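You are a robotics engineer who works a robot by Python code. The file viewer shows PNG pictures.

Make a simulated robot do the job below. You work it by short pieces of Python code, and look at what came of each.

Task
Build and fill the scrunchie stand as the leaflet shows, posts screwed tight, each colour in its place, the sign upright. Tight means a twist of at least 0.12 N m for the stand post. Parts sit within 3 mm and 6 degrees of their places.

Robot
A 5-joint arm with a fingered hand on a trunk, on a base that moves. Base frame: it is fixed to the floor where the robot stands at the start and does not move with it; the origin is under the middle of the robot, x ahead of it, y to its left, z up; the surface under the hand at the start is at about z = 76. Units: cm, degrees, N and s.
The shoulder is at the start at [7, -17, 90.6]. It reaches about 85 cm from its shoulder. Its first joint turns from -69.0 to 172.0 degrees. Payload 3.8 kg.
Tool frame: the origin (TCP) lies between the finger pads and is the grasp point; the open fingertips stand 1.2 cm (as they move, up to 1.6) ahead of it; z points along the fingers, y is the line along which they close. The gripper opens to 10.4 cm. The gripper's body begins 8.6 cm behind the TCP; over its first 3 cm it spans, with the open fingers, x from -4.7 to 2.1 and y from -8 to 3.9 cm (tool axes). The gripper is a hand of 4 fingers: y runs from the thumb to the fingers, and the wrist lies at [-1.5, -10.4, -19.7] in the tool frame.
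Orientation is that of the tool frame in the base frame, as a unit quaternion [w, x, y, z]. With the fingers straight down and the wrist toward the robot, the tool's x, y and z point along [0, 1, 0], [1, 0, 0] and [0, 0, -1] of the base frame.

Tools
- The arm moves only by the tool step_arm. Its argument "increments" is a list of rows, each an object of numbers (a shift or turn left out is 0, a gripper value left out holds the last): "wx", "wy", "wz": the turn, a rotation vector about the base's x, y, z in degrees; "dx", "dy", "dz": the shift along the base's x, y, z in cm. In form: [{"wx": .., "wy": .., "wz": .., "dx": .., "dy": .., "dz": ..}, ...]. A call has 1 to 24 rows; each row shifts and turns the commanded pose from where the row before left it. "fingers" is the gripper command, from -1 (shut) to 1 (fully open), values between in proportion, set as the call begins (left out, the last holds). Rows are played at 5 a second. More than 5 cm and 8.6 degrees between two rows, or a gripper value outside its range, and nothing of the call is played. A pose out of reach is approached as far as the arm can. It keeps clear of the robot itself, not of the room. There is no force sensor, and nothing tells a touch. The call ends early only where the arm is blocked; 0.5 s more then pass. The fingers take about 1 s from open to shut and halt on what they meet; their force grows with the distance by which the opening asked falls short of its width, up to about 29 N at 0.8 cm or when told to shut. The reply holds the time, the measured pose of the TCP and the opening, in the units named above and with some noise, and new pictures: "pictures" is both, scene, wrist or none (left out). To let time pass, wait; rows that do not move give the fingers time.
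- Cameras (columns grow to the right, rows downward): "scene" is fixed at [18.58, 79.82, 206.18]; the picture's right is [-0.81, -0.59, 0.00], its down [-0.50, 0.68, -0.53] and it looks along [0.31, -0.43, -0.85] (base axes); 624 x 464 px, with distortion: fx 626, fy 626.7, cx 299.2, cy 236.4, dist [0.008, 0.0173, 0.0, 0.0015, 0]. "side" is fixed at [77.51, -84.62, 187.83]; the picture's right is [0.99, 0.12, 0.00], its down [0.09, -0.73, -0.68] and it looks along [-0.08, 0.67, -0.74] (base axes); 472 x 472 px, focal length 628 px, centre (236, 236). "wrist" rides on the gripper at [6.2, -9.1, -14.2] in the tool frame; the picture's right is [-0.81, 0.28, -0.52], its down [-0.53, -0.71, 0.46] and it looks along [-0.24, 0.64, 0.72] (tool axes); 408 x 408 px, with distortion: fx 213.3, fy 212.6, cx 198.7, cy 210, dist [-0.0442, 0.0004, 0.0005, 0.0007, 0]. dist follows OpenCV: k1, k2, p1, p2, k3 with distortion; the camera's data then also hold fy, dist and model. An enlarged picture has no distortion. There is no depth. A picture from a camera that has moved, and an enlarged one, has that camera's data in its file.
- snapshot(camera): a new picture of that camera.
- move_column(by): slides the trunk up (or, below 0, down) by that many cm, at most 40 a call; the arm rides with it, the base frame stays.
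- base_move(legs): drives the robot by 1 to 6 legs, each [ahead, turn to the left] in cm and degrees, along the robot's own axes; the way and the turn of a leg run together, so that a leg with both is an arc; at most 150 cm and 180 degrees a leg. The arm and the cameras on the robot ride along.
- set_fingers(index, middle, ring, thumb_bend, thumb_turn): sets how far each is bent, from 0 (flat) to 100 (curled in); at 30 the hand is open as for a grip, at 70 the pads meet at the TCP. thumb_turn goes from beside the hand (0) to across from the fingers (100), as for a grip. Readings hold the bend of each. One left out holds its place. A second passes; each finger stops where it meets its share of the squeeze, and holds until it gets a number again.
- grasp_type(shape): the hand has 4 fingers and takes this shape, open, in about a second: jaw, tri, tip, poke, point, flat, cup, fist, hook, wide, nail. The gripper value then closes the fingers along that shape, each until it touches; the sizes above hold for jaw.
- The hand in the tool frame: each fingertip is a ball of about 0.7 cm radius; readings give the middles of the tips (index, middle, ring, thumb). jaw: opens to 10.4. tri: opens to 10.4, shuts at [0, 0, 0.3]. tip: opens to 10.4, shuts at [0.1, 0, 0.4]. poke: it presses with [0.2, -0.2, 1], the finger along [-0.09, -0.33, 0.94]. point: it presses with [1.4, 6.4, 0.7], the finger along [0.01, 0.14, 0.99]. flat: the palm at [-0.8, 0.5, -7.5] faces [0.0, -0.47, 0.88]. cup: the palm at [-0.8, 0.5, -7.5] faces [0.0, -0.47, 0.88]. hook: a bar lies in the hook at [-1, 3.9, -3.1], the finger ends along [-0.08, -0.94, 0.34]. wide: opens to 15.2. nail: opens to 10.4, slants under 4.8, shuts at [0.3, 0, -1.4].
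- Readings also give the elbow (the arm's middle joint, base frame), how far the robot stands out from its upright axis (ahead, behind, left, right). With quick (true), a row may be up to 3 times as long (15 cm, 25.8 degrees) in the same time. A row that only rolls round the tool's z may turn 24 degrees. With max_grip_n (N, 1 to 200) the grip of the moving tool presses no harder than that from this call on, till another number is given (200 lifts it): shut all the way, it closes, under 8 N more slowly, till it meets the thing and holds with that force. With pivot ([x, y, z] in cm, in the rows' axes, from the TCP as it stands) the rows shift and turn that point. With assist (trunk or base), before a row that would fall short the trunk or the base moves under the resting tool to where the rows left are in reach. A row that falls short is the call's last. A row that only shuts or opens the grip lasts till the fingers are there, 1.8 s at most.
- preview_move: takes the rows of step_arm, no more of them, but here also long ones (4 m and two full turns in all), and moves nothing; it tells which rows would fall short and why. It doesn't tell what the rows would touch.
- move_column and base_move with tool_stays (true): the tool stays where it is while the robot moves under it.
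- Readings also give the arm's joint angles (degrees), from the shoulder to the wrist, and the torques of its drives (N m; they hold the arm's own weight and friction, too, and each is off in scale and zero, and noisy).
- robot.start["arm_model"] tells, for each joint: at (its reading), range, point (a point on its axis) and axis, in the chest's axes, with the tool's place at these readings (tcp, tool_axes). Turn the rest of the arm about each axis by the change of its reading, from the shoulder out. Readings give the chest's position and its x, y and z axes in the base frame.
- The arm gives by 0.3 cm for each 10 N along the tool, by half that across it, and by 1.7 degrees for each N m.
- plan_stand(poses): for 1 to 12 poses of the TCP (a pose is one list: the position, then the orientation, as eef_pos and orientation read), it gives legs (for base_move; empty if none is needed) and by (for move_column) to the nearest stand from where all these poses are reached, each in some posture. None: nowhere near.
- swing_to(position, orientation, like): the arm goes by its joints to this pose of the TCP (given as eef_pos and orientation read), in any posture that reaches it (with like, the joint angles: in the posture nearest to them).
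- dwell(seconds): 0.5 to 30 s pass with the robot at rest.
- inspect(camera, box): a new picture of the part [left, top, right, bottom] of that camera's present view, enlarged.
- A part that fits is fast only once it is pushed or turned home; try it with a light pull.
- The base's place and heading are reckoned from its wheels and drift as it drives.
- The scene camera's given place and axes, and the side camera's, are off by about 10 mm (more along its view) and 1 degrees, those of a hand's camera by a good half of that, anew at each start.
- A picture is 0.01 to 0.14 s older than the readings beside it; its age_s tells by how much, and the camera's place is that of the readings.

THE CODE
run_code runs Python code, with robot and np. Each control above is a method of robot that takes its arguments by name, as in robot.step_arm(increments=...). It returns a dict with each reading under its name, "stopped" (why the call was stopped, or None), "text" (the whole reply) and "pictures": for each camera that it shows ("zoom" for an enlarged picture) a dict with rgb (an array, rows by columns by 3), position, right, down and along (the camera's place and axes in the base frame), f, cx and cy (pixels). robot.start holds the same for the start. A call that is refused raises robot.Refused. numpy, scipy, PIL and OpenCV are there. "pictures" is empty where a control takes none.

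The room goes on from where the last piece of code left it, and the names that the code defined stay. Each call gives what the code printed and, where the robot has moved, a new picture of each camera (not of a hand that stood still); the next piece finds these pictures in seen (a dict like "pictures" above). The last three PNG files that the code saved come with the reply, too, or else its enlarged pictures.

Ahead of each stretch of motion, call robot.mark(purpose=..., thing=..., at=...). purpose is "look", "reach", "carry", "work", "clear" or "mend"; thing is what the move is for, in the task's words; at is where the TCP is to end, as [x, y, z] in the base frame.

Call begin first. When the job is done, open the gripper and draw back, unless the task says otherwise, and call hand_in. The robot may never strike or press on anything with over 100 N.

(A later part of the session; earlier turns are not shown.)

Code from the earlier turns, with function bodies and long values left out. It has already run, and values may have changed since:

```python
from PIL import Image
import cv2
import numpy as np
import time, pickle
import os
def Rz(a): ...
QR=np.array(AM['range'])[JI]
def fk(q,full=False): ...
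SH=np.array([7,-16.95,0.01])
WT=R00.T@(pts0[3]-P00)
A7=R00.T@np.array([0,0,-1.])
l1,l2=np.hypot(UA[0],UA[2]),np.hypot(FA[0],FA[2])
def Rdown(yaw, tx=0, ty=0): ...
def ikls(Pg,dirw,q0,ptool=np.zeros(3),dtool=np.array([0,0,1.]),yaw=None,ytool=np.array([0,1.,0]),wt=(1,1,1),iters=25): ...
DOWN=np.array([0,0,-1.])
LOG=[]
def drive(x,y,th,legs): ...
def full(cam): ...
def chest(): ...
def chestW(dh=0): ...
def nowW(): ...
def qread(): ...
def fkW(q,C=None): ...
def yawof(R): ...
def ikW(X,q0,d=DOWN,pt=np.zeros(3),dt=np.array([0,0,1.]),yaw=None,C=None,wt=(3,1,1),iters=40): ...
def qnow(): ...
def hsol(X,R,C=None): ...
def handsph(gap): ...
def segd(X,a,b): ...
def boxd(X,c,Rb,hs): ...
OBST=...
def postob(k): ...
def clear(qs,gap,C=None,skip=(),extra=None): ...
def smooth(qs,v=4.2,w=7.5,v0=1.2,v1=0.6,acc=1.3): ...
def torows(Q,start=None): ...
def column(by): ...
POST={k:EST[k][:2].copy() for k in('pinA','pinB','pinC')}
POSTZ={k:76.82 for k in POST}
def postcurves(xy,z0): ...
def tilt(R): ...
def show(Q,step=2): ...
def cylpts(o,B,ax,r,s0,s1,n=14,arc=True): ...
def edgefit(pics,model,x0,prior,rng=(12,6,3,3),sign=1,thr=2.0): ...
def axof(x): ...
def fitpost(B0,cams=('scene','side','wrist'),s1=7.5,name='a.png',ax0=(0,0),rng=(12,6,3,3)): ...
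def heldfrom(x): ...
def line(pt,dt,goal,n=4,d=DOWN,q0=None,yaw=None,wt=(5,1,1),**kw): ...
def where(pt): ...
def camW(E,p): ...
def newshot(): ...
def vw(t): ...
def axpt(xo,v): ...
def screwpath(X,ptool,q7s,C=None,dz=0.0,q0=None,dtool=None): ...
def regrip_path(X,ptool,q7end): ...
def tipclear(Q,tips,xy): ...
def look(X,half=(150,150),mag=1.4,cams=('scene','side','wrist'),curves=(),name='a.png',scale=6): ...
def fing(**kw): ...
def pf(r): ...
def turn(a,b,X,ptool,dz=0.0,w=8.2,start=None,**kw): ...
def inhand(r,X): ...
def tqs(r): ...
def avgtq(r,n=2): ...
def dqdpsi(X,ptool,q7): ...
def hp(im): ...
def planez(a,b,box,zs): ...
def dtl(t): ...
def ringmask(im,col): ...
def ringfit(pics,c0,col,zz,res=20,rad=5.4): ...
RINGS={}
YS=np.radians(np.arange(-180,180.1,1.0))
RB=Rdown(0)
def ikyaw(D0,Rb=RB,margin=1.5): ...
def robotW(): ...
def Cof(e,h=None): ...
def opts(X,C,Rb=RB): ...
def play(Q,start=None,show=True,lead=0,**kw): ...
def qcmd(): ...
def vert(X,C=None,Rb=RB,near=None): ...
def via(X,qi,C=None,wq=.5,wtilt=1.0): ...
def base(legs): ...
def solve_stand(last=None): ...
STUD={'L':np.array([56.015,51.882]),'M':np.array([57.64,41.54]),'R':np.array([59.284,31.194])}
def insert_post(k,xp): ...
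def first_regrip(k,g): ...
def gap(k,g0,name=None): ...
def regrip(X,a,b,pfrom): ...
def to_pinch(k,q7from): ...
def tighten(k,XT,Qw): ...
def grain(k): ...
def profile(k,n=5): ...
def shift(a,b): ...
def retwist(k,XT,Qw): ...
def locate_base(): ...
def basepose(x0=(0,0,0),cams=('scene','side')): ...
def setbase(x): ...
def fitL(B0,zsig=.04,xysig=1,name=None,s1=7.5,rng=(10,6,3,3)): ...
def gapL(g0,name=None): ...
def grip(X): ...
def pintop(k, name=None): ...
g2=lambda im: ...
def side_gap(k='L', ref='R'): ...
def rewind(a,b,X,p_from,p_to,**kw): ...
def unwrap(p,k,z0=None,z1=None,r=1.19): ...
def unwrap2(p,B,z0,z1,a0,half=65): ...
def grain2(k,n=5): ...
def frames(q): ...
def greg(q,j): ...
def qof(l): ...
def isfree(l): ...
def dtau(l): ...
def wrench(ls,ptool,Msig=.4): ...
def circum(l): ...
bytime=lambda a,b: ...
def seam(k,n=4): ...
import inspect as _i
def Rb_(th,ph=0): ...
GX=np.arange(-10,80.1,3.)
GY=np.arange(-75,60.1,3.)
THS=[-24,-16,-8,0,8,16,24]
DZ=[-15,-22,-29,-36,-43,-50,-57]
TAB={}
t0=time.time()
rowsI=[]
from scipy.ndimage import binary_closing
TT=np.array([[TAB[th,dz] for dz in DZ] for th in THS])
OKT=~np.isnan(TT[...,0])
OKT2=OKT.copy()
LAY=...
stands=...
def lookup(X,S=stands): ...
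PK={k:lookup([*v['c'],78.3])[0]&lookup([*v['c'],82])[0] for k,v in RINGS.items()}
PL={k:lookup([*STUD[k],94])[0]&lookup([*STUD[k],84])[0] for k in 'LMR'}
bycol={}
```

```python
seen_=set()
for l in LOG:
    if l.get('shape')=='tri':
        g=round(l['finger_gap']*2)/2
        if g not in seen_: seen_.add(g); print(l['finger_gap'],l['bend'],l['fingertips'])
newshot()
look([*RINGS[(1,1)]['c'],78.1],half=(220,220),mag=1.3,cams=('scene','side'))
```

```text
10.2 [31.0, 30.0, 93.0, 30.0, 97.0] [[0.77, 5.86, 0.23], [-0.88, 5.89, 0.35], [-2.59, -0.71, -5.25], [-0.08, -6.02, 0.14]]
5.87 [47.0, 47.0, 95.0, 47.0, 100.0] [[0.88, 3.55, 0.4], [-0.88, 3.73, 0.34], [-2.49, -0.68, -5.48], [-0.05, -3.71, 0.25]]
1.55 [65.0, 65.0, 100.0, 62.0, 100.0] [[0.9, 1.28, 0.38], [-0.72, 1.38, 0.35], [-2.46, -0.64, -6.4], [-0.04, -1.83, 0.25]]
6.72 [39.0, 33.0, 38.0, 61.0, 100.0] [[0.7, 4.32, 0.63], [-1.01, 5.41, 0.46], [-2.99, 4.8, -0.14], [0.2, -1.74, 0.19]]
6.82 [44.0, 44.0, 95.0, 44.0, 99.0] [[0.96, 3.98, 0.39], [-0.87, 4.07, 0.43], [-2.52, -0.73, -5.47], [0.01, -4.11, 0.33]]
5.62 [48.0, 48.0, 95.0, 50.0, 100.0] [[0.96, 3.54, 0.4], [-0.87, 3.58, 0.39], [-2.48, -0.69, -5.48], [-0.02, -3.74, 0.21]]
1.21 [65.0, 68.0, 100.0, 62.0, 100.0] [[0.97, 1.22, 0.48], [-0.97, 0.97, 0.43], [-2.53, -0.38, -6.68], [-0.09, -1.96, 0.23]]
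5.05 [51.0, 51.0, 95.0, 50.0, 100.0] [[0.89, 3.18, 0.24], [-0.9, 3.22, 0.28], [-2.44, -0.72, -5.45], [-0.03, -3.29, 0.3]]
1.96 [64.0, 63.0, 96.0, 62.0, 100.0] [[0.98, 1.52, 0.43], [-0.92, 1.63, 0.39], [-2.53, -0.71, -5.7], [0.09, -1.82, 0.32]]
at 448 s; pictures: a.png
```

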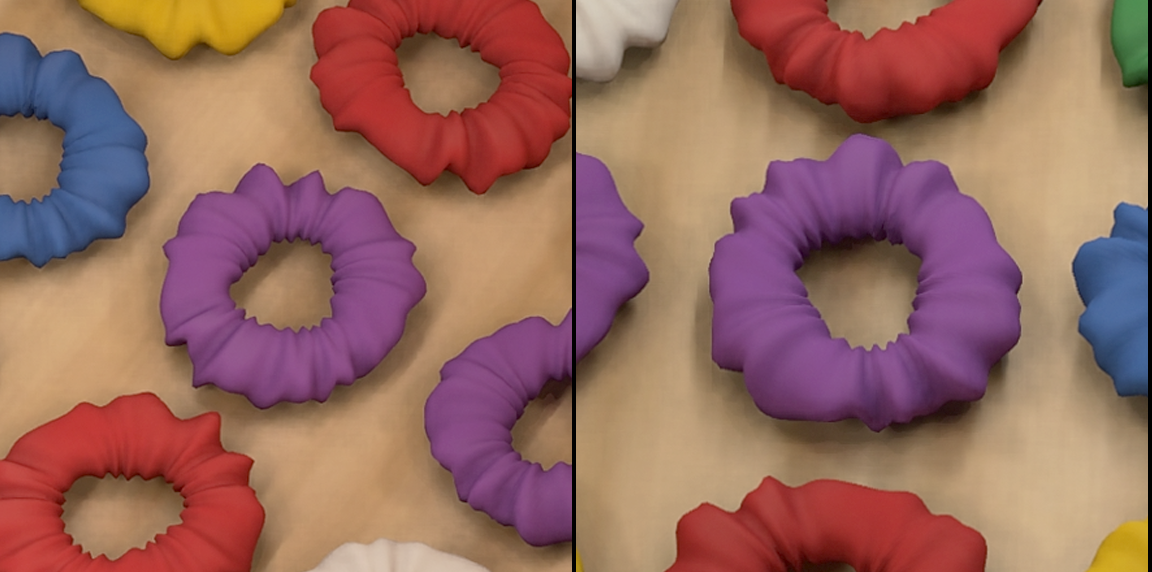

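```python
def tor(X,c,Rm=3.2,rm=1.35):
    d=X-c; return np.hypot(np.hypot(d[:,0],d[:,1])-Rm,d[:,2])-rm
def hs_tri(gap):
    g=gap/2+.77; S=[]
    for x in (0.8,-0.9):
        S+=[(x,g,.3,.75),(x,1.3+.85*(g-.7)+.3,-1.5,.9),(x,3.1+.55*(g-.7),-3.9,1.1),(x,2.7+.3*(g-.7),-6.2,1.1)]
    S+=[(-2.7,2.2,-3.9,1.1),(-2.55,-.7,-5.3,.75),(0,-g-.12,.2,.8),(0,-(1.9+.8*(g-.7)),-2.3,1.1),(0,-(3+.45*(g-.7)),-5.3,1.4),(-.2,-4,-8.3,1.9)]
    S+=[(-1.3,.8,-10.2,3.1),(-1.4,-2.5,-12,3.5),(-1.5,-6.5,-15,4.5),(-1.5,-10.4,-19.7,5.5),(6.6,-10.0,-15.2,2.3)]
    return np.array(S)
HS10=hs_tri(10.2)
def sols(X,C,th,mg=3):
    c,Rc=C; t=np.degrees(np.arctan2(Rc[1,0],Rc[0,0]))
    return [((y+t+180)%360-180,q) for y,q in ikyaw(Rc.T@(np.array(X,float)-c)-SH,Rb_(th),mg) if q[3]<20 and abs(q[4])<120]
def vcol(xy,zs,C,th):
    """solutions that run on through the heights zs"""
    out=[]; S=[sols([*xy,zs[0]],C,th)]
    if not S[0]: return out
    for z_ in zs[1:]:
        S.append(sols([*xy,z_],C,th))
        if not S[-1]: return out
    for s in S[0]:
        ch=[s]
        for Sn,dz in zip(S[1:],np.diff(zs)):
            n=min(Sn,key=lambda u:np.abs(u[1]-ch[-1][1]).max())
            if np.abs(n[1]-ch[-1][1]).max()>5.5*abs(dz) or abs(n[0]-ch[-1][0])>2.2*abs(dz): break
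            ch.append(n)
        else: out.append(ch)
    return out
RK=list(RINGS); RC=np.array([[*RINGS[k]['c'],78.1] for k in RK])
BARF=lambda X:boxd(X,np.array([85.1,-7.1,77.9]),Rz(np.radians(3.6)),[1.4,13,1.0])
def pickinfo(k,C,th):
    out=[]
    for ch in vcol(RINGS[k]['c'],[78.3,82.],C,th):
        blk=set(); bad=False
        for (y,q),z_ in zip(ch,[78.3,80.]):
            y=ch[0][0] if z_<79 else .5*(ch[0][0]+ch[1][0])
            X=np.r_[RINGS[k]['c'],z_]+HS10[:,:3]@(Rz(np.radians(y))@Rb_(th)).T
            for kk,c in zip(RK,RC):
                if kk!=k and (tor(X,c)-HS10[:,3]).min()<.12: blk.add(kk)
            if (BARF(X)-HS10[:,3]).min()<.2: bad=True
        if not bad and not [1 for v in clear([s[1] for s in ch],10.2,C,skip=('rings','table','marble')).values() if v[0]<1.2]: out.append((blk,ch))
    return out
ROWN=8.2
def placeinfo(p,C,th):
    out=[]
    for ch in vcol(STUD[p],[83.3,88.5,94.],C,th):
        y=ch[0][0]; ok=True
        for z_,y in[(83.3,ch[0][0]),(87,ch[1][0])]:
            X=np.r_[STUD[p],z_]+HS10[:,:3]@(Rz(np.radians(y))@Rb_(th)).T
            for o in 'LMR':
                if o!=p and (min((tor(X,np.r_[STUD[o],z_])-HS10[:,3]).min(),(OBST[o](X)-HS10[:,3]).min()-.6))<.15: ok=False
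        if ok and not [1 for v in clear([s[1] for s in ch],10.2,C,skip=('rings','table','marble','L','M','R')).values() if v[0]<1.2]: out.append(ch)
    return out
print(POST,POSTZ)
def standinfo(e,h,ths=range(-20,21,5)):
    C=Cof(e,h)
    return {(k,th):pickinfo(k,C,th) for k in RK for th in ths},{(p,th):placeinfo(p,C,th) for p in 'LMR' for th in ths}
t0=time.time()
for hd,h in[(36,132),(36,127),(30,125),(25,127),(42,130)]:
    pk,pl=standinfo((5.9,5.2,hd),h); print('heading',hd,h)
    for p in 'LMR': print('  ',p,[(th,round(pl[p,th][0][0][0])) for th in range(-20,21,5) if pl[p,th]])
    for k in RK: print('  ',k,RINGS[k]['col'],[(th,round(pk[k,th][0][1][0][0]),len(pk[k,th][0][0])) for th in range(-20,21,5) if pk[k,th]])
print(time.time()-t0)
```

```text
{'pinA': array([89.293,  9.707]), 'pinB': array([89.588,  5.243]), 'pinC': array([90.036,  0.74 ]), 'M': array([57.648, 40.474]), 'R': array([59.152, 30.107]), 'L': array([56.163, 50.837])} {'pinA': 76.85, 'pinB': 76.85, 'pinC': 76.82, 'M': 78.405, 'R': 78.405, 'L': 78.405}
heading 36 132
   L [(-5, 71), (0, 64), (5, 57), (10, 50), (15, 43), (20, 36)]
   M [(-5, 63), (0, 56), (5, 49), (10, 41), (15, 34), (20, 27)]
   R [(-15, 64), (-10, 57), (-5, 50), (0, 43), (5, 35), (10, 28), (15, 21), (20, 15)]
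   (0, 0) white [(-20, 45, 0), (-15, 37, 0), (-10, 29, 1), (-5, 21, 1), (5, 7, 1), (15, -3, 1), (20, -7, 1)]
   (0, 1) purple [(-20, 36, 0), (-15, 26, 1), (-5, 6, 1), (0, -2, 1), (5, -7, 1), (10, -11, 1), (15, -12, 1), (20, -12, 1)]
   (0, 2) yellow []
   (0, 3) white [(-15, -3, 1)]
   (1, 0) red [(-20, 36, 1), (-15, 28, 1), (-10, 20, 2), (-5, 11, 2), (0, 4, 2), (5, -3, 2), (10, -9, 2), (15, -13, 2)]
   (1, 1) purple [(-20, 21, 2), (-15, 11, 2), (-10, 1, 2), (-5, -8, 2), (0, -16, 2), (5, -23, 1), (10, -27, 1), (15, -29, 0), (20, -30, 0)]
   (1, 2) red []
   (1, 3) blue []
   (2, 0) green [(-20, 30, 0), (-15, 22, 1), (-10, 14, 1)]
   (2, 1) blue [(5, -26, 0), (10, -31, 0), (15, -35, 0), (20, -37, 0)]
   (2, 2) yellow [(-5, -33, 0), (15, -55, 0), (20, -55, 1)]
   (2, 3) green []
heading 36 127
   L [(0, 67), (5, 59), (10, 52), (15, 45), (20, 38)]
   M [(-5, 65), (0, 58), (5, 50), (10, 42), (15, 35), (20, 28)]
   R [(-15, 65), (-10, 58), (-5, 51), (0, 44), (5, 36), (10, 29), (15, 22), (20, 16)]
   (0, 0) white [(-10, 26, 1), (-5, 18, 1), (0, 10, 1), (5, 3, 1), (15, -7, 1), (20, -10, 1)]
   (0, 1) purple [(20, -14, 1)]
   (0, 2) yellow []
   (0, 3) white []
   (1, 0) red [(-20, 33, 1), (-15, 24, 2), (-10, 16, 2), (-5, 8, 2), (0, 0, 2), (5, -7, 2), (10, -13, 2), (15, -17, 2), (20, -20, 1)]
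   (1, 1) purple [(-20, 14, 2), (-15, 3, 2), (-10, -7, 2), (-5, -17, 2), (0, -26, 1), (5, -32, 0), (10, -36, 0), (15, -38, 0), (20, -38, 0)]
   (1, 2) red []
   (1, 3) blue []
   (2, 0) green [(-20, 27, 1), (-15, 19, 1), (-10, 11, 1), (20, -26, 0)]
   (2, 1) blue [(0, -25, 0), (5, -32, 0), (10, -37, 0), (15, -41, 0), (20, -43, 0)]
   (2, 2) yellow [(-10, -33, 0), (-5, -44, 0), (0, -53, 0), (5, -59, 1), (10, -64, 1), (15, -66, 2), (20, -66, 2)]
   (2, 3) green [(-20, -32, 0), (-15, -43, 0)]
heading 30 125
   L []
   M [(5, 55), (10, 47), (15, 39), (20, 32)]
   R [(-10, 63), (-5, 56), (0, 48), (5, 41), (10, 33), (15, 26), (20, 19)]
   (0, 0) white [(-15, 35, 1), (-10, 27, 1), (-5, 19, 1), (0, 11, 1), (5, 4, 1), (10, -2, 1), (15, -7, 1)]
   (0, 1) purple [(-15, 16, 1), (-10, 7, 1), (-5, -3, 1), (0, -11, 1), (5, -17, 1), (10, -21, 1), (20, -25, 1)]
   (0, 2) yellow []
   (0, 3) white []
   (1, 0) red [(-20, 35, 1), (-15, 28, 1), (-10, 20, 2), (-5, 12, 2), (0, 4, 2), (5, -3, 2), (10, -9, 2), (15, -14, 2), (20, -18, 2)]
   (1, 1) purple [(-20, 17, 2), (-15, 8, 2), (-10, -1, 2), (-5, -10, 2), (0, -18, 2), (5, -25, 1), (10, -30, 0), (15, -33, 0), (20, -36, 0)]
   (1, 2) red [(-20, -7, 2)]
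   (1, 3) blue []
   (2, 0) green [(-20, 31, 0), (-15, 24, 1), (-10, 16, 1)]
   (2, 1) blue [(5, -25, 0), (10, -31, 0), (15, -35, 0), (20, -38, 0)]
   (2, 2) yellow [(-5, -31, 0), (0, -39, 0), (5, -46, 0), (10, -52, 0), (15, -55, 0), (20, -57, 1)]
   (2, 3) green [(-20, -21, 0), (-15, -31, 0), (-10, -42, 0), (-5, -51, 0), (0, -60, 0), (5, -68, 1), (10, -73, 1), (15, -76, 1), (20, -78, 1)]
heading 25 127
   L []
   M []
   R [(-10, 66), (-5, 59), (0, 52), (5, 44), (10, 36), (15, 28), (20, 21)]
   (0, 0) white [(-15, 37, 0), (-10, 30, 1), (-5, 22, 1), (0, 15, 1), (5, 7, 1), (10, 1, 1), (20, -10, 1)]
   (0, 1) purple [(-15, 20, 1), (-10, 11, 1), (-5, 3, 1), (0, -5, 1), (5, -11, 1), (10, -17, 1)]
   (0, 2) yellow [(-20, 10, 1)]
   (0, 3) white []
   (1, 0) red [(-20, 38, 0), (-15, 31, 1), (-10, 24, 2), (-5, 16, 2), (0, 9, 2), (5, 2, 2), (10, -5, 2), (15, -11, 2), (20, -15, 2)]
   (1, 1) purple [(-20, 22, 2), (-15, 14, 2), (-10, 6, 2), (-5, -2, 2), (0, -10, 2), (5, -17, 2), (10, -23, 1), (15, -27, 1), (20, -31, 0)]
   (1, 2) red [(-20, 3, 2), (-15, -7, 2), (-10, -17, 2), (-5, -26, 1), (0, -34, 0), (5, -40, 0), (10, -45, 0), (15, -48, 0), (20, -49, 0)]
   (1, 3) blue []
   (2, 0) green [(-20, 35, 0), (-15, 28, 0), (-10, 21, 1), (-5, 13, 1)]
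   (2, 1) blue [(15, -29, 0), (20, -33, 0)]
   (2, 2) yellow [(0, -28, 0), (5, -35, 0), (10, -41, 0), (15, -45, 0), (20, -48, 0)]
   (2, 3) green [(-20, -10, 1), (-15, -19, 1), (-10, -28, 0), (-5, -37, 0), (0, -45, 0), (5, -53, 0), (10, -58, 0), (15, -62, 0), (20, -65, 1)]
heading 42 130
   L [(-5, 70), (0, 63), (5, 56), (10, 48), (15, 41), (20, 35)]
   M [(-10, 67), (-5, 60), (0, 53), (5, 45), (10, 38), (15, 31), (20, 25)]
   R [(-15, 61), (-10, 54), (-5, 47), (0, 39), (5, 32), (10, 25), (15, 18), (20, 13)]
   (0, 0) white [(-20, 46, 0), (-10, 28, 1), (0, 11, 1), (5, 5, 1), (15, -3, 1), (20, -4, 1)]
   (0, 1) purple [(-15, 32, 1), (10, -2, 1)]
   (0, 2) yellow [(-15, -6, 1)]
   (0, 3) white []
   (1, 0) red [(-20, 32, 1), (-15, 23, 2), (-10, 14, 2), (-5, 5, 2), (0, -3, 2), (5, -10, 2), (10, -14, 2), (15, -18, 2), (20, -20, 1)]
   (1, 1) purple []
   (1, 2) red []
   (1, 3) blue []
   (2, 0) green [(-20, 25, 1), (-15, 16, 1), (15, -25, 0), (20, -28, 0)]
   (2, 1) blue [(-5, -25, 0), (0, -34, 0), (5, -40, 0), (10, -45, 0), (15, -47, 0), (20, -47, 0)]
   (2, 2) yellow []
   (2, 3) green []
2.608768939971924
at 448 s; pictures: none, as the robot has not moved
```

```python
def sols(X,C,th,mg=4):
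    c,Rc=C; t=np.degrees(np.arctan2(Rc[1,0],Rc[0,0])); Rb=Rb_(th); D=Rc.T@(np.array(X,float)-c)-SH
    good=lambda q:q[3]<20 and abs(q[4])<120
    o=[(y,q) for y,q in ikyaw(D,Rb,mg) if good(q)]
    if not o and D[2]<-37 and 30<np.hypot(*D[:2])<62 and D[1]<.5*D[0]:
        for s in(1.06,.94):
            for y,q in ikyaw(D*[s,s,1],Rb,mg):
                if good(q) and not o:
                    q,ep,et,_=ikls(D+SH,DOWN,q,dtool=Rb.T@DOWN,wt=(3,1,1),iters=8)
                    if ep<.03 and et<.2 and np.all(q>QR[:,0]+mg) and np.all(q<QR[:,1]-mg): o.append((yawof(fk(q)[1]),q))
    return [((y+t+180)%360-180,q) for y,q in o]
S2=np.array([(x,y,t,h) for x in (-6,-2,2,5.9,10,14) for y in np.arange(-6.8,30,4.) for t in np.arange(12,58,4.) for h in (110,114.5,119,123.5,128,132.5)])
PK={k:(lookup([*v['c'],78.3],S2)[0]&lookup([*v['c'],82],S2)[0])[:,1:6] for k,v in RINGS.items()}
PL={k:(lookup([*STUD[k],94],S2)[0]&lookup([*STUD[k],84],S2)[0])[:,1:6] for k in 'LMR'}
npl=sum(v.any(1).astype(int) for v in PL.values()); npk=sum(v.any(1).astype(int) for v in PK.values())
keep=((npl==3)&(npk>=6))|((npl==2)&(npk>=8))|((npl==1)&(npk>=11))
print(len(S2),keep.sum(),[(a,np.bincount(npk[npl==a]).tolist()) for a in(1,2,3)])
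CAND=[tuple(s) for s in S2[keep]]; INFO={}
THL=list(range(-20,21,5))
def grind(T=100):
    t0=time.time()
    for s in CAND:
        if s not in INFO:
            INFO[s]=standinfo(s[:3],s[3],THL)
            if time.time()-t0>T: break
    print(len(INFO),len(CAND))
grind(100)
```

```text
4320 1329 [(1, [102, 55, 46, 39, 32, 29, 29, 42, 107, 63, 115, 136, 90]), (2, [83, 51, 67, 60, 32, 54, 54, 106, 102, 112, 149, 87, 35]), (3, [34, 66, 94, 132, 114, 178, 163, 141, 146, 93, 65, 10])]
184 1329
at 448 s; pictures: none, as the robot has not moved
```

```python
CAND.sort(key=lambda s:-(lambda i:npk[i]+2.2*npl[i])(np.where((S2==s).all(1))[0][0]))
grind(170)
```

```text
450 1329
at 448 s; pictures: none, as the robot has not moved
```

```python
grind(170)
```

```text
733 1329
at 448 s; pictures: none, as the robot has not moved
```

```python
def dp(SL,c0=None,thc=.0002,chg=1.):
    n=len(SL); nt=len(THL); bit={k:1<<i for i,k in enumerate(RK)}
    def marg(ch): return min(min((q-QR[:,0]).min(),(QR[:,1]-q).min()) for y,q in ch)
    BL=np.full((n,12,nt),1<<13); PC=np.zeros((n,12,nt)); PLc=np.full((n,3,nt),1e3)
    for a,s in enumerate(SL):
        pk,pl=INFO[s]
        for t,th in enumerate(THL):
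            for i,k in enumerate(RK):
                if pk[k,th]:
                    b,ch=min(pk[k,th],key=lambda u:(len(u[0]),-marg(u[1]))); BL[a,i,t]=sum(bit[x] for x in b); PC[a,i,t]=thc*th*th+.01*max(0,9-marg(ch))
            for i,p in enumerate('LMR'):
                if pl[p,th]: PLc[a,i,t]=.01*max(0,9-max(marg(ch) for ch in pl[p,th]))
    cur={(0,0):(np.zeros(n) if c0 is None else c0,[[] for _ in range(n)])}
    for step in range(12):
        nxt={}; lay=step//3
        for (rem,done),(c,paths) in cur.items():
            m=int(c.argmin()); src=np.where(c>c[m]+chg,m,np.arange(n)); c=np.minimum(c,c[m]+chg)
            for sl in range(3*lay,3*lay+3):
                if done>>sl&1: continue
                p,col=LAY[sl]; ip='LMR'.index(p)
                for k in bycol[col]:
                    if rem&bit[k]: continue
                    i=RK.index(k); H=c[:,None]+np.where(BL[:,i]&~rem,1e3,PC[:,i]); mh=H.argmin(0); Hm=H.min(0)+chg
                    sw=H>Hm[None]; Tt=np.minimum(H,Hm[None])+PLc[:,ip]; t=Tt.argmin(1); cn=Tt.min(1)
                    key=(rem|bit[k],done|1<<sl)
                    if key not in nxt: nxt[key]=(np.full(n,500.),[None]*n)
                    co,po=nxt[key]
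                    for a in np.where(cn<np.minimum(co,cn.min()+chg+1e-6))[0]:
                        b=mh[t[a]] if sw[a,t[a]] else a; co[a]=cn[a]; po[a]=(paths[src[b]],(k,p,THL[t[a]],b,a))
        cur={k:v for k,v in nxt.items() if v[0].min()<400}
    c,paths=list(cur.values())[0]; out=[]
    for a in np.argsort(c)[:5]:
        p=paths[a]; L_=[]
        while p: L_.append(p[1]); p=p[0]
        out.append((c[a],[(k,pp,th,tuple(np.round(SL[b],1).tolist()),None if a_==b else tuple(np.round(SL[a_],1).tolist())) for k,pp,th,b,a_ in L_[::-1]]))
    return out
t0=time.time(); o=dp(list(INFO)); print(time.time()-t0,[round(c,2) for c,_ in o])
for x in o[0][1]: print(x,RINGS[x[0]]['col'])
```

```text
3.178673267364502 [np.float64(1.1), np.float64(1.12), np.float64(1.13), np.float64(1.14), np.float64(1.15)]
((1, 3), 'L', 0, (-2.0, 5.2, 40.0, 119.0), None) blue
((2, 3), 'M', 0, (-2.0, 5.2, 40.0, 119.0), None) green
((1, 1), 'R', -5, (-2.0, 5.2, 40.0, 119.0), None) purple
((1, 0), 'R', 10, (-2.0, 5.2, 40.0, 119.0), None) red
((0, 0), 'L', 0, (-2.0, 5.2, 40.0, 119.0), None) white
((2, 2), 'M', 0, (-2.0, 5.2, 40.0, 119.0), None) yellow
((2, 1), 'M', 0, (-2.0, 5.2, 40.0, 119.0), (-6.0, 25.2, 24.0, 119.0)) blue
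((1, 2), 'L', 0, (-6.0, 25.2, 24.0, 119.0), None) red
((0, 3), 'R', 5, (-6.0, 25.2, 24.0, 119.0), None) white
((2, 0), 'R', 5, (-6.0, 25.2, 24.0, 119.0), None) green
((0, 1), 'M', -15, (-6.0, 25.2, 24.0, 119.0), None) purple
((0, 2), 'L', -5, (-6.0, 25.2, 24.0, 119.0), None) yellow
at 448 s; pictures: none, as the robot has not moved
```

```python
SR=[(5.9,5.2,float(t),h) for t in np.arange(4,51,2.) for h in (112.,115.,118.6,122.,125.,128.,131.,134.)]
CAND=SR; grind(170)
o=dp(SR); print([round(c,2) for c,_ in o])
for x in o[0][1]: print(x,RINGS[x[0]]['col'])
for h in (112.,115.,118.6,122.,125.,128.,131.,134.):
    try:
        o=dp([s for s in SR if s[3]==h]); print(h,round(o[0][0],2),[(x[3][2],x[4] and x[4][2]) for x in o[0][1]])
    except Exception as e: print(h,'none')
```

```text
922 192
[np.float64(4.15), np.float64(4.16), np.float64(4.18), np.float64(4.18), np.float64(4.18)]
((1, 3), 'L', 0, (5.9, 5.2, 4.0, 112.0), (5.9, 5.2, 44.0, 118.6)) blue
((2, 0), 'M', 0, (5.9, 5.2, 44.0, 118.6), None) green
((1, 1), 'R', 10, (5.9, 5.2, 28.0, 122.0), None) purple
((1, 2), 'R', 5, (5.9, 5.2, 28.0, 122.0), None) red
((2, 2), 'M', 0, (5.9, 5.2, 28.0, 122.0), (5.9, 5.2, 38.0, 134.0)) yellow
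((0, 3), 'L', -5, (5.9, 5.2, 38.0, 134.0), None) white
((0, 0), 'R', -15, (5.9, 5.2, 38.0, 134.0), None) white
((1, 0), 'L', 0, (5.9, 5.2, 38.0, 134.0), None) red
((2, 1), 'M', 5, (5.9, 5.2, 38.0, 134.0), None) blue
((0, 1), 'M', 0, (5.9, 5.2, 38.0, 134.0), None) purple
((0, 2), 'L', 0, (5.9, 5.2, 38.0, 134.0), (5.9, 5.2, 44.0, 122.0)) yellow
((2, 3), 'R', 0, (5.9, 5.2, 44.0, 122.0), None) green
112.0 12.68 [(4.0, 42.0), (42.0, None), (24.0, None), (24.0, None), (24.0, 36.0), (4.0, 44.0), (4.0, 38.0), (38.0, None), (24.0, None), (24.0, None), (4.0, 36.0), (4.0, 44.0)]
115.0 8.58 [(4.0, 44.0), (44.0, None), (24.0, None), (24.0, None), (4.0, 44.0), (4.0, 38.0), (38.0, None), (38.0, None), (32.0, None), (32.0, None), (32.0, None), (32.0, 44.0)]
118.6 6.38 [(4.0, 44.0), (44.0, None), (28.0, None), (28.0, None), (4.0, 44.0), (4.0, 38.0), (38.0, None), (38.0, None), (38.0, None), (38.0, None), (38.0, None), (38.0, None)]
122.0 7.07 [(4.0, 46.0), (46.0, None), (28.0, None), (28.0, None), (4.0, 46.0), (46.0, None), (46.0, None), (36.0, None), (36.0, None), (36.0, None), (4.0, 44.0), (44.0, None)]
125.0 7.22 [(4.0, 48.0), (48.0, None), (28.0, None), (28.0, None), (4.0, 38.0), (38.0, None), (38.0, None), (38.0, None), (38.0, None), (4.0, 44.0), (32.0, None), (32.0, None)]
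128.0 6.36 [(4.0, 36.0), (36.0, None), (36.0, None), (36.0, None), (28.0, None), (4.0, 42.0), (42.0, None), (42.0, None), (42.0, None), (24.0, None), (24.0, 46.0), (46.0, None)]
131.0 5.36 [(6.0, 48.0), (48.0, None), (30.0, None), (30.0, None), (30.0, None), (4.0, 42.0), (42.0, None), (42.0, None), (42.0, None), (42.0, None), (32.0, None), (32.0, None)]
134.0 4.29 [(8.0, 44.0), (44.0, None), (44.0, None), (28.0, None), (28.0, 38.0), (38.0, None), (38.0, None), (38.0, None), (38.0, None), (38.0, None), (38.0, None), (28.0, None)]
at 448 s; pictures: none, as the robot has not moved
```

```python
BIT={k:1<<i for i,k in enumerate(RK)}
def marg(ch): return min(min((q-QR[:,0]).min(),(QR[:,1]-q).min()) for y,q in ch)
def masks(s,thmax=15):
    pk,pl=INFO[s]; A={}
    for k in RK: A[k]=[(1<<t,sum(BIT[x] for x in b)) for t,th in enumerate(THL) if abs(th)<=thmax for b,ch in pk[k,th]]
    return A,{p:sum(1<<t for t,th in enumerate(THL) if pl[p,th]) for p in 'LMR'}
EDG=[]; lev=[{(0,0)}]
for step in range(12):
    nx=set(); lay=step//3; E_=[]
    for rem,done in lev[-1]:
        for sl in range(3*lay,3*lay+3):
            if not done>>sl&1:
                for k in bycol[LAY[sl][1]]:
                    if not rem&BIT[k]: key=(rem|BIT[k],done|1<<sl); nx.add(key); E_.append(((rem,done),key,k,LAY[sl][0]))
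    lev.append(nx); EDG.append(E_)
def pm(A,k,rem):
    m=0
    for t,b in A[k]:
        if not b&~rem: m|=t
    return m
def fwd(s,thmax=15):
    A,P=masks(s,thmax); R_={(0,0)}; Hh={}
    for E_ in EDG:
        n0=len(R_)
        for u,v,k,p in E_:
            if u in R_:
                m=pm(A,k,u[0])
                if m: Hh[u,v]=m
                if m&P[p]: R_.add(v)
        if len(R_)==n0: break
    return R_,Hh
def bwd(s,thmax=15):
    A,P=masks(s,thmax); R_=set(lev[-1]); Hh={}
    for E_ in EDG[::-1]:
        n0=len(R_)
        for u,v,k,p in E_:
            if v in R_:
                if P[p]: Hh[u,v]=P[p]
                if pm(A,k,u[0])&P[p]: R_.add(u)
        if len(R_)==n0: break
    return R_,Hh
def legs2(e0,e1):
    """shortest of turn+arc, arc+turn"""
    out=[]; dx,dy=e1[0]-e0[0],e1[1]-e0[1]; d=np.hypot(dx,dy); b=np.degrees(np.arctan2(dy,dx)); w=lambda a:(a+180)%360-180
    if d<.05: return abs(e1[2]-e0[2])*.35,[[0,e1[2]-e0[2]]]
    for sg in(1,-1):
        bb=b if sg>0 else b+180
        t=2*w(bb-e0[2])
        if abs(t)<170: out.append([[sg*d/np.sinc(np.radians(t)/2/np.pi),t],[0,w(e1[2]-e0[2]-t)]])
        t=2*w(e1[2]-bb)
        if abs(t)<170: out.append([[0,w(e1[2]-t-e0[2])],[sg*d/np.sinc(np.radians(t)/2/np.pi),t]])
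        out.append([[0,w(bb-e0[2])],[sg*d,0],[0,w(e1[2]-bb)]])
    cost=lambda L_:sum(max(abs(a),abs(t)*.35)+(5 if max(abs(a),abs(t))>1 else 0) for a,t in L_)
    L_=min(out,key=cost); return cost(L_),L_
FW={s:fwd(s) for s in INFO}; BW={s:bwd(s) for s in INFO}
dep=lambda R_:[bin(u[1]).count('1') for u in R_]
fa={s:max(dep(v[0])) for s,v in FW.items()}; fb={s:12-min(dep(v[0])) for s,v in BW.items()}
print(np.bincount(list(fa.values())),np.bincount(list(fb.values())))
pairs=[]
for a in INFO:
    for b in INFO:
        if fa[a]+fb[b]>=11:
            n=len(FW[a][0]&BW[b][0])+sum(1 for e_,m in BW[b][1].items() if FW[a][1].get(e_,0)&m)
            if n: pairs.append((legs2((5.9,5.2,56.5),a)[0]+legs2(a,b)[0]+(8 if abs(a[3]-118.6)>1 else 0)+(8 if abs(a[3]-b[3])>1 else 0),n,a,b))
pairs.sort(key=lambda p:p[0]); print(len(pairs))
for c,n,a,b in pairs[:25]: print(round(c),n,np.round(a,1),fa[a],np.round(b,1),fb[b])
```

```text
[219 269 287   1  10  63  12  13  37   8   3] [126 226 447   0   2  39  19  43  20]
287
104 1 [  2.    1.2  36.  119. ] 4 [ -2.   25.2  28.  119. ] 8
111 6 [  2.    1.2  36.  119. ] 4 [ -6.   21.2  24.  119. ] 8
112 5 [ -2.    5.2  36.  119. ] 8 [  5.9   5.2  38.  134. ] 5
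112 6 [  2.    1.2  36.  119. ] 4 [ -6.   21.2  20.  119. ] 8
118 5 [ -2.    1.2  40.  119. ] 7 [ -6.   21.2  24.  119. ] 8
119 5 [ -2.    1.2  40.  119. ] 7 [ -6.   21.2  20.  119. ] 8
121 19 [ -2.    1.2  44.  119. ] 7 [ -6.   21.2  24.  119. ] 8
121 11 [ -2.    1.2  44.  119. ] 7 [ -2.   29.2  20.  119. ] 8
122 5 [ -2.    1.2  44.  119. ] 7 [ -6.   21.2  20.  119. ] 8
124 3 [ -2.    1.2  44.  119. ] 7 [ -6.   25.2  24.  119. ] 5
125 4 [ -6.    5.2  32.  110. ] 8 [  5.9   5.2  38.  134. ] 5
126 2 [  2.    1.2  40.  123.5] 4 [ -6.   21.2  24.  119. ] 8
127 2 [  2.    1.2  40.  123.5] 4 [ -6.   21.2  20.  119. ] 8
128 6 [ -6.    5.2  36.  110. ] 8 [  5.9   5.2  38.  134. ] 5
128 8 [ -6.    5.2  36.  114.5] 8 [  5.9   5.2  38.  134. ] 5
131 3 [ -2.    5.2  32.  119. ] 5 [ -2.   25.2  28.  119. ] 8
133 11 [ -2.    1.2  44.  119. ] 7 [ -6.   25.2  20.  114.5] 8
136 3 [ -2.    1.2  44.  119. ] 7 [ -6.   29.2  20.  114.5] 5
137 3 [ -2.    1.2  44.  119. ] 7 [ -6.   29.2  16.  114.5] 5
138 19 [ -2.    5.2  36.  119. ] 8 [ -2.   29.2  20.  119. ] 8
138 15 [ -2.    5.2  40.  119. ] 7 [ -2.   29.2  20.  119. ] 8
139 31 [ -2.    5.2  36.  119. ] 8 [ -6.   21.2  24.  119. ] 8
139 27 [ -2.    5.2  40.  119. ] 7 [ -6.   21.2  24.  119. ] 8
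139 10 [ -2.    5.2  32.  119. ] 5 [ -6.   21.2  24.  119. ] 8
140 5 [ -6.    1.2  44.  110. ] 5 [ -6.   21.2  24.  119. ] 8
at 448 s; pictures: none, as the robot has not moved
```

```python
RES={}
t0=time.time()
for cx,cy in[(-1,-2),(-2,5.2),(-4,9),(-2,9),(-2,13),(-4,13),(-2,17),(-6,17),(1,9),(1,13),(-6,5),(1,2),(-4,2)]:
    SR=[(cx,cy,float(t),118.6) for t in np.arange(10,51,2.5)]; CAND=SR
    for s in SR:
        if s not in INFO: INFO[s]=standinfo(s[:3],s[3],THL)
    try:
        o=dp(SR); RES[cx,cy]=o; print((cx,cy),round(o[0][0],2),[(x[3][2],x[4]) if x[4] is None else (x[3][2],x[4][2]) for x in o[0][1]],np.round(legs2((5.9,5.2,56.5),o[0][1][0][3])[1],1).tolist())
    except Exception as e: print((cx,cy),'none')
print(time.time()-t0)
```

```text
(-1, -2) 4.33 [(37.5, 50.0), (50.0, None), (50.0, None), (50.0, None), (30.0, None), (30.0, None), (30.0, None), (10.0, 45.0), (45.0, None), (45.0, None), (45.0, None), (45.0, None)] [[0.0, -1.6], [-10.0, -17.4]]
(-2, 5.2) 2.24 [(37.5, None), (37.5, None), (37.5, None), (37.5, None), (37.5, None), (37.5, None), (37.5, None), (37.5, None), (20.0, None), (20.0, 32.5), (32.5, None), (32.5, None)] [[0.0, -56.5], [-7.9, 0.0], [0.0, 37.5]]
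(-4, 9) 2.2 [(42.5, None), (42.5, None), (22.5, None), (22.5, None), (22.5, None), (22.5, 37.5), (37.5, None), (37.5, None), (37.5, None), (37.5, None), (37.5, None), (37.5, None)] [[0.0, -77.5], [-10.6, 0.0], [0.0, 63.5]]
(-2, 9) 2.25 [(35.0, None), (35.0, None), (35.0, None), (35.0, None), (35.0, None), (35.0, None), (35.0, None), (35.0, None), (17.5, None), (17.5, 30.0), (30.0, None), (30.0, None)] [[0.0, -82.2], [-8.8, 0.0], [0.0, 60.7]]
(-2, 13) 2.22 [(37.5, None), (37.5, None), (17.5, None), (17.5, None), (17.5, 32.5), (32.5, None), (32.5, None), (32.5, None), (32.5, None), (32.5, None), (32.5, None), (32.5, None)] [[0.0, 78.9], [11.1, 0.0], [0.0, -97.9]]
(-4, 13) none
(-2, 17) none
(-6, 17) none
(1, 9) 4.18 [(40.0, None), (40.0, None), (20.0, None), (20.0, None), (20.0, 37.5), (37.5, None), (37.5, None), (37.5, None), (10.0, 32.5), (32.5, None), (32.5, None), (32.5, None)] [[0.0, -94.3], [-6.2, 0.0], [0.0, 77.8]]
(1, 13) 4.2 [(37.5, None), (37.5, None), (17.5, None), (17.5, None), (17.5, 35.0), (35.0, None), (35.0, None), (35.0, None), (10.0, 30.0), (30.0, None), (30.0, None), (30.0, None)] [[0.0, 65.6], [9.2, 0.0], [0.0, -84.6]]
(-6, 5) none
(1, 2) 4.25 [(47.5, None), (47.5, None), (25.0, None), (25.0, None), (25.0, 40.0), (10.0, 40.0), (40.0, None), (40.0, None), (40.0, None), (40.0, None), (40.0, None), (40.0, None)] [[0.0, -37.7], [-5.9, 28.7]]
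(-4, 2) 2.25 [(50.0, None), (50.0, None), (25.0, None), (25.0, None), (25.0, None), (25.0, 45.0), (45.0, None), (45.0, None), (45.0, None), (45.0, None), (45.0, None), (45.0, None)] [[0.0, -38.6], [-10.4, 0.0], [0.0, 32.1]]
141.45070052146912
at 448 s; pictures: none, as the robot has not moved
```

```python
_src=_i.getsource(dp).replace("H=c[:,None]+np.where(BL[:,i]&~rem,1e3,PC[:,i]); mh=H.argmin(0); Hm=H.min(0)+chg","H=c[:,None]+np.where(BL[:,i]&~rem,1e3,PC[:,i])+np.where(np.array(THL)<THMIN[lay],1e3,0)[None]; mh=H.argmin(0); Hm=H.min(0)+(first if step==0 else chg)").replace("def dp(SL,c0=None,","def dp2(SL,c0=None,first=.3,")
THMIN=[-5,-5,-5,-15]; exec(_src)
t0=time.time()
for cx,cy in[(-2,5.2),(-2,9),(-1,7),(-3,7),(-2,3),(-3.5,4),(0,5.2)]:
    SR=[(cx,cy,float(t),118.6) for t in np.arange(0,51,2.5)]
    for s in SR:
        if s not in INFO: INFO[s]=standinfo(s[:3],s[3],THL)
    try:
        o=dp2(SR); RES[cx,cy]=o; print((cx,cy),round(o[0][0],2),[(x[0],x[1],x[2],x[3][2]) if x[4] is None else (x[0],x[1],x[2],x[3][2],x[4][2]) for x in o[0][1]])
    except Exception as e: print((cx,cy),'none')
print(time.time()-t0)
```

```text
(-2, 5.2) 3.23 [((1, 3), 'L', 5, 35.0), ((2, 0), 'M', 15, 35.0), ((1, 1), 'R', 0, 35.0), ((1, 0), 'R', 10, 35.0), ((0, 0), 'L', 0, 35.0), ((2, 2), 'M', 0, 35.0), ((1, 2), 'L', -5, 35.0), ((2, 1), 'M', 0, 35.0), ((0, 3), 'R', 0, 0.0, 22.5), ((0, 2), 'L', 0, 22.5, 32.5), ((0, 1), 'M', -10, 32.5), ((2, 3), 'R', 0, 32.5)]
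(-2, 9) 3.2 [((1, 3), 'L', 5, 35.0), ((2, 0), 'M', 10, 35.0), ((1, 1), 'R', 0, 35.0), ((1, 0), 'R', 5, 35.0), ((0, 0), 'L', 0, 35.0), ((2, 2), 'M', 0, 35.0), ((1, 2), 'L', -5, 35.0), ((2, 1), 'M', 0, 35.0), ((0, 3), 'R', 5, 0.0, 20.0), ((0, 2), 'L', 5, 20.0, 30.0), ((0, 1), 'M', -10, 30.0), ((2, 3), 'R', 10, 30.0)]
(-1, 7) 3.34 [((1, 3), 'L', 5, 32.5), ((0, 1), 'R', 15, 32.5), ((2, 0), 'M', 15, 32.5), ((1, 0), 'R', 10, 32.5), ((0, 0), 'L', 0, 32.5), ((2, 2), 'M', 0, 32.5), ((1, 2), 'L', -5, 32.5), ((2, 1), 'M', 0, 32.5), ((0, 3), 'R', 0, 0.0, 22.5), ((0, 2), 'L', -10, 22.5, 37.5), ((1, 1), 'M', -5, 37.5), ((2, 3), 'R', 0, 37.5)]
(-3, 7) 2.19 [((1, 3), 'L', 10, 35.0), ((2, 0), 'M', 10, 35.0), ((1, 1), 'R', 0, 35.0), ((1, 0), 'R', 5, 35.0), ((0, 0), 'L', 0, 35.0), ((2, 2), 'M', 0, 35.0), ((1, 2), 'L', -5, 35.0), ((2, 1), 'M', 0, 35.0), ((0, 3), 'R', -5, 17.5), ((0, 2), 'L', 5, 17.5, 30.0), ((0, 1), 'M', -5, 30.0), ((2, 3), 'R', 10, 30.0)]
(-2, 3) 3.44 [((2, 1), 'L', 15, 35.0), ((2, 0), 'M', 20, 35.0), ((1, 1), 'R', 0, 35.0), ((1, 0), 'R', 15, 35.0), ((0, 0), 'L', 15, 35.0), ((2, 2), 'M', 0, 35.0), ((1, 3), 'M', 5, 35.0), ((1, 2), 'L', 15, 35.0), ((0, 3), 'R', 0, 0.0, 27.5), ((0, 1), 'M', 0, 27.5), ((2, 3), 'R', 0, 27.5), ((0, 2), 'L', -15, 27.5, 50.0)]
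(-3.5, 4) 2.25 [((1, 3), 'L', 5, 37.5), ((2, 0), 'M', 15, 37.5), ((1, 1), 'R', 0, 37.5), ((1, 0), 'R', 10, 37.5), ((0, 0), 'L', 5, 37.5), ((2, 2), 'M', 0, 37.5), ((1, 2), 'L', 5, 37.5), ((2, 1), 'M', 0, 37.5), ((0, 3), 'R', -5, 20.0), ((0, 2), 'L', 15, 20.0, 35.0), ((0, 1), 'M', -10, 35.0), ((2, 3), 'R', 5, 35.0)]
(0, 5.2) 3.8 [((1, 3), 'L', 10, 0.0, 32.5), ((2, 0), 'M', 15, 32.5), ((1, 1), 'R', 0, 32.5), ((1, 0), 'R', 15, 32.5), ((0, 0), 'L', 10, 32.5), ((2, 2), 'M', 0, 32.5), ((1, 2), 'L', 10, 32.5), ((2, 1), 'M', 5, 32.5), ((0, 3), 'R', 5, 0.0, 22.5), ((0, 2), 'L', 10, 22.5, 32.5), ((0, 1), 'M', -5, 32.5), ((2, 3), 'R', 0, 32.5)]
67.34525299072266
at 448 s; pictures: none, as the robot has not moved
```

```python
def report(s,seq,ths=range(-10,21,5),rem0=()):
    C=Cof(s[:3],s[3]); rem=set(rem0)
    for k,p in seq:
        print(k,RINGS[k]['col'],'->',p)
        for th in ths:
            a=[ch for b,ch in pickinfo(k,C,th) if b<=rem]; b=placeinfo(p,C,th)
            if a and b: print('    th',th,'pick yaw',[round(x[0]) for x in a[0]],a[0][0][1].round(),'m',round(marg(a[0])),'| place',[round(x[0]) for x in b[0]],b[0][0][1].round(),b[0][-1][1].round(),'m',round(marg(b[0])))
        rem.add(k)
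SEQ=[((1,3),'L'),((2,0),'M'),((1,1),'R'),((1,0),'R'),((0,0),'L'),((2,2),'M'),((1,2),'L'),((2,1),'M')]
report((-3,6.5,35.5,118.6),SEQ)
```

```text
(1, 3) blue -> L
    th 5 pick yaw [-108, -112] [ 36.  47.  40. -96. 110.] m 12 | place [49, 50, 50] [ 58. -13.  36. -58.  -3.] [ 62. -14.  49. -75.  -2.] m 9
    th 10 pick yaw [-114, -118] [ 34.  47.  43. -97. 119.] m 11 | place [42, 43, 43] [ 56. -13.  40. -58.   5.] [ 61. -13.  51. -75.   6.] m 10
(2, 0) green -> M
    th 15 pick yaw [-29, -31] [ 34.  27.  62. -66.  60.] m 42 | place [26, 26, 26] [ 39.  -6.  73. -73.  17.] [ 47.  -6.  81. -89.  17.] m 17
    th 20 pick yaw [-33, -35] [ 32.  28.  65. -64.  68.] m 44 | place [20, 20, 20] [ 37.  -6.  76. -71.  24.] [ 45.  -6.  84. -87.  25.] m 17
(1, 1) purple -> R
    th -5 pick yaw [-33, -36] [ 18.  36.  85. -91.  59.] m 17 | place [41, 40, 40] [ 33.   1.  87. -82.  -7.] [ 42.   1.  94. -99.  -7.] m 16
    th 0 pick yaw [-41, -45] [ 18.  36.  86. -92.  69.] m 15 | place [33, 33, 33] [ 32.   1.  87. -83.   2.] [ 42.   2.  94. -99.   2.] m 16
    th 5 pick yaw [-48, -52] [ 17.  36.  87. -92.  78.] m 15 | place [26, 26, 25] [ 32.   2.  88. -83.  11.] [ 41.   2.  95. -99.  11.] m 16
    th 10 pick yaw [-53, -57] [ 15.  37.  89. -92.  86.] m 15 | place [19, 18, 18] [ 31.   2.  89. -82.  20.] [ 40.   3.  96. -98.  20.] m 17
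    th 15 pick yaw [-56, -61] [ 12.  37.  91. -90.  93.] m 17 | place [12, 12, 12] [ 29.   3.  91. -80.  28.] [ 39.   3.  98. -97.  28.] m 18
(1, 0) red -> R
    th 5 pick yaw [-20, -23] [ 19.  28.  90. -84.  55.] m 24 | place [26, 26, 25] [ 32.   2.  88. -83.  11.] [ 41.   2.  95. -99.  11.] m 16
    th 10 pick yaw [-26, -29] [ 17.  28.  92. -83.  63.] m 25 | place [19, 18, 18] [ 31.   2.  89. -82.  20.] [ 40.   3.  96. -98.  20.] m 17
    th 15 pick yaw [-31, -34] [ 15.  29.  93. -81.  71.] m 26 | place [12, 12, 12] [ 29.   3.  91. -80.  28.] [ 39.   3.  98. -97.  28.] m 18
    th 20 pick yaw [-34, -37] [ 13.  29.  95. -78.  77.] m 29 | place [6, 6, 6] [ 27.   3.  93. -79.  35.] [ 37.   3. 100. -96.  35.] m 19
(0, 0) white -> L
    th -10 pick yaw [6, 3] [  4.  27. 113. -90.  31.] m 17 | place [70, 71, 71] [ 58. -14.  37. -58. -29.] [ 62. -15.  49. -74. -28.] m 8
    th -5 pick yaw [-3, -6] [  4.  27. 113. -91.  41.] m 15 | place [63, 64, 64] [ 59. -14.  35. -57. -20.] [ 63. -15.  47. -74. -19.] m 8
    th 0 pick yaw [-11, -14] [  3.  28. 113. -92.  51.] m 14 | place [56, 57, 57] [ 59. -13.  35. -58. -11.] [ 63. -14.  47. -75. -11.] m 9
    th 5 pick yaw [-18, -21] [  2.  28. 114. -92.  60.] m 15 | place [49, 50, 50] [ 58. -13.  36. -58.  -3.] [ 62. -14.  49. -75.  -2.] m 9
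    th 10 pick yaw [-23, -27] [  1.  29. 115. -90.  68.] m 16 | place [42, 43, 43] [ 56. -13.  40. -58.   5.] [ 61. -13.  51. -75.   6.] m 10
    th 15 pick yaw [-27, -31] [ -2.  30. 116. -87.  76.] m 18 | place [36, 36, 36] [ 53. -12.  43. -59.  12.] [ 59. -13.  55. -75.  13.] m 10
    th 20 pick yaw [-30, -34] [ -4.  31. 117. -84.  83.] m 22 | place [29, 30, 30] [ 51. -12.  48. -58.  19.] [ 56. -13.  59. -74.  20.] m 10
(2, 2) yellow -> M
    th -5 pick yaw [-35, -38] [ 41.  41.  40. -65.  46.] m 38 | place [55, 55, 55] [ 42.  -8.  69. -74. -18.] [ 50.  -8.  76. -90. -17.] m 15
    th 0 pick yaw [-43, -46] [ 40.  41.  41. -67.  56.] m 39 | place [47, 48, 48] [ 42.  -7.  69. -75.  -9.] [ 50.  -8.  76. -90.  -8.] m 15
    th 5 pick yaw [-51, -54] [ 38.  41.  44. -68.  66.] m 39 | place [40, 40, 40] [ 41.  -7.  70. -74.   0.] [ 49.  -7.  77. -90.   1.] m 16
(1, 2) red -> L
    th -10 pick yaw [-57, -61] [ 23.  42.  69. -96.  70.] m 11 | place [70, 71, 71] [ 58. -14.  37. -58. -29.] [ 62. -15.  49. -74. -28.] m 8
    th -5 pick yaw [-69, -73] [ 25.  42.  67. -99.  82.] m 9 | place [63, 64, 64] [ 59. -14.  35. -57. -20.] [ 63. -15.  47. -74. -19.] m 8
    th 0 pick yaw [-79, -83] [  25.   42.   67. -101.   93.] m 7 | place [56, 57, 57] [ 59. -13.  35. -58. -11.] [ 63. -14.  47. -75. -11.] m 9
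    th 5 pick yaw [-86, -91] [  24.   41.   68. -102.  102.] m 6 | place [49, 50, 50] [ 58. -13.  36. -58.  -3.] [ 62. -14.  49. -75.  -2.] m 9
    th 10 pick yaw [-90, -95] [  22.   42.   71. -102.  110.] m 6 | place [42, 43, 43] [ 56. -13.  40. -58.   5.] [ 61. -13.  51. -75.   6.] m 10
    th 15 pick yaw [-91, -96] [  18.   42.   75. -100.  115.] m 7 | place [36, 36, 36] [ 53. -12.  43. -59.  12.] [ 59. -13.  55. -75.  13.] m 10
(2, 1) blue -> M
    th 0 pick yaw [-28, -30] [ 37.  34.  54. -69.  48.] m 39 | place [47, 48, 48] [ 42.  -7.  69. -75.  -9.] [ 50.  -8.  76. -90.  -8.] m 15
    th 5 pick yaw [-35, -37] [ 36.  34.  55. -70.  57.] m 38 | place [40, 40, 40] [ 41.  -7.  70. -74.   0.] [ 49.  -7.  77. -90.   1.] m 16
    th 10 pick yaw [-41, -44] [ 34.  35.  58. -70.  66.] m 38 | place [33, 33, 33] [ 40.  -6.  71. -74.   9.] [ 48.  -7.  79. -89.   9.] m 16
    th 15 pick yaw [-46, -49] [ 31.  35.  61. -70.  74.] m 38 | place [26, 26, 26] [ 39.  -6.  73. -73.  17.] [ 47.  -6.  81. -89.  17.] m 17
    th 20 pick yaw [-50, -53] [ 29.  35.  64. -68.  82.] m 40 | place [20, 20, 20] [ 37.  -6.  76. -71.  24.] [ 45.  -6.  84. -87.  25.] m 17
at 448 s; pictures: none, as the robot has not moved
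```

```python
SA=(-3.3,5.3,36.5,118.6)
SEQ=[((2,1),'L'),((2,0),'M'),((1,1),'R'),((1,0),'R'),((0,0),'L'),((2,2),'M'),((1,3),'M'),((1,2),'L')]
report(SA,SEQ,range(0,16,5))
q0=qcmd(); P0,R0=fkW(q0); print(P0,q0)
qs=[q0]
for X in([56.35,50.95,90],[56.2,50.8,93.5],[55.8,47.5,97],[55.5,41,98.5]):
    qs.append(via(X,qs[-1],wq=.5,wtilt=.05))
Q=smooth(qs,v0=1.2,v1=1.); show(Q,1); print(np.round(qs)); print(clear(Q,5.7,skip=('marble',)))
e0=robotW(); legs=legs2(e0,SA)[1]; print(e0,np.round(legs,1))
for i in range(3):
    print([clear([Q[-1]],10.2,Cof(drive(*drive(*e0,legs[:i]),[np.array(legs[i])*s]))) for s in np.linspace(0,1,7)])
```

```text
(2, 1) blue -> L
    th 0 pick yaw [-27, -29] [ 37.  34.  53. -69.  48.] m 39 | place [56, 56, 56] [ 63. -13.  27. -53. -10.] [ 65. -13.  43. -72.  -9.] m 10
    th 5 pick yaw [-34, -37] [ 36.  34.  55. -70.  57.] m 38 | place [49, 49, 49] [ 61. -12.  29. -54.  -2.] [ 64. -13.  44. -72.  -1.] m 10
    th 10 pick yaw [-41, -43] [ 34.  35.  57. -70.  66.] m 38 | place [42, 42, 42] [ 59. -12.  33. -55.   6.] [ 63. -13.  47. -73.   7.] m 10
    th 15 pick yaw [-46, -48] [ 32.  35.  60. -69.  74.] m 38 | place [35, 36, 36] [ 56. -12.  38. -56.  14.] [ 61. -13.  51. -73.  14.] m 10
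(2, 0) green -> M
    th 15 pick yaw [-28, -30] [ 35.  27.  61. -65.  60.] m 43 | place [26, 26, 27] [ 40.  -5.  71. -72.  17.] [ 48.  -6.  79. -87.  18.] m 17
(1, 1) purple -> R
    th 0 pick yaw [-40, -44] [ 18.  36.  85. -92.  69.] m 16 | place [34, 33, 33] [ 33.   2.  85. -82.   2.] [ 43.   2.  92. -98.   2.] m 17
    th 5 pick yaw [-47, -51] [ 17.  36.  87. -92.  78.] m 15 | place [26, 26, 26] [ 33.   2.  86. -82.  11.] [ 42.   2.  93. -98.  11.] m 17
    th 10 pick yaw [-52, -56] [ 15.  37.  88. -91.  86.] m 16 | place [19, 19, 19] [ 32.   3.  87. -81.  20.] [ 41.   3.  94. -97.  20.] m 18
    th 15 pick yaw [-55, -59] [ 12.  37.  91. -89.  93.] m 17 | place [13, 12, 12] [ 30.   3.  89. -80.  28.] [ 40.   3.  96. -96.  28.] m 19
(1, 0) red -> R
    th 5 pick yaw [-19, -22] [ 19.  28.  90. -83.  54.] m 25 | place [26, 26, 26] [ 33.   2.  86. -82.  11.] [ 42.   2.  93. -98.  11.] m 17
    th 10 pick yaw [-25, -28] [ 18.  28.  91. -82.  63.] m 25 | place [19, 19, 19] [ 32.   3.  87. -81.  20.] [ 41.   3.  94. -97.  20.] m 18
    th 15 pick yaw [-30, -33] [ 16.  29.  93. -81.  71.] m 27 | place [13, 12, 12] [ 30.   3.  89. -80.  28.] [ 40.   3.  96. -96.  28.] m 19
(0, 0) white -> L
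    th 0 pick yaw [-9, -13] [  4.  28. 113. -92.  50.] m 15 | place [56, 56, 56] [ 63. -13.  27. -53. -10.] [ 65. -13.  43. -72.  -9.] m 10
    th 5 pick yaw [-16, -20] [  3.  28. 114. -91.  59.] m 15 | place [49, 49, 49] [ 61. -12.  29. -54.  -2.] [ 64. -13.  44. -72.  -1.] m 10
    th 10 pick yaw [-22, -26] [  1.  29. 115. -90.  68.] m 16 | place [42, 42, 42] [ 59. -12.  33. -55.   6.] [ 63. -13.  47. -73.   7.] m 10
    th 15 pick yaw [-26, -30] [ -1.  30. 116. -87.  75.] m 18 | place [35, 36, 36] [ 56. -12.  38. -56.  14.] [ 61. -13.  51. -73.  14.] m 10
(2, 2) yellow -> M
    th 0 pick yaw [-43, -46] [ 40.  41.  41. -67.  56.] m 39 | place [47, 48, 48] [ 43.  -7.  66. -73.  -8.] [ 51.  -7.  74. -89.  -7.] m 16
    th 5 pick yaw [-51, -54] [ 38.  41.  44. -68.  67.] m 39 | place [40, 40, 40] [ 43.  -6.  67. -73.   1.] [ 51.  -7.  75. -88.   1.] m 16
    th 10 pick yaw [-57, -61] [ 36.  41.  47. -69.  76.] m 38 | place [33, 33, 33] [ 42.  -6.  69. -73.   9.] [ 49.  -6.  77. -88.  10.] m 17
(1, 3) blue -> M
    th 5 pick yaw [-109, -113] [ 36.  47.  40. -96. 112.] m 12 | place [40, 40, 40] [ 43.  -6.  67. -73.   1.] [ 51.  -7.  75. -88.   1.] m 16
(1, 2) red -> L
    th 0 pick yaw [-78, -83] [  25.   42.   67. -101.   93.] m 7 | place [56, 56, 56] [ 63. -13.  27. -53. -10.] [ 65. -13.  43. -72.  -9.] m 10
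    th 5 pick yaw [-85, -90] [  24.   41.   68. -102.  103.] m 5 | place [49, 49, 49] [ 61. -12.  29. -54.  -2.] [ 64. -13.  44. -72.  -1.] m 10
    th 10 pick yaw [-89, -94] [  22.   42.   71. -102.  110.] m 6 | place [42, 42, 42] [ 59. -12.  33. -55.   6.] [ 63. -13.  47. -73.   7.] m 10
    th 15 pick yaw [-90, -96] [  18.   42.   75. -101.  116.] m 7 | place [35, 36, 36] [ 56. -12.  38. -56.  14.] [ 61. -13.  51. -73.  14.] m 10
[56.357 50.992 87.259] [ 55.967   1.7    55.18  -98.192   0.004]
9 [[56.4, 51.0, 88.9, 24.2], [56.4, 51.0, 91.5, 24.3], [56.1, 50.1, 94.5, 23.8], [56.1, 48.5, 96.3, 18.8], [56.3, 47.2, 97.4, 13.2], [56.3, 45.7, 98.2, 9.5], [56.2, 44.1, 98.5, 8.5], [55.9, 42.5, 98.5, 9.4], [55.7, 41.3, 98.4, 10.4]]
[[  56.    2.   55.  -98.    0.]
 [  58.    2.   56. -102.   -0.]
 [  61.    2.   58. -107.   -1.]
 [  54.    3.   80. -113.   -5.]
 [  39.    8.  113. -113.   -7.]]
{'L': (1.4, 0, 0)}
(np.float64(5.652648787037229), np.float64(5.5509519572075225), np.float64(56.68737197203446)) [[  0.  -55.1]
 [ -9.    0. ]
 [  0.   34.9]]
[{}, {}, {}, {}, {}, {}, {}]
[{}, {}, {}, {}, {}, {}, {}]
[{}, {}, {}, {}, {}, {}, {}]
at 448 s; pictures: none, as the robot has not moved
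```

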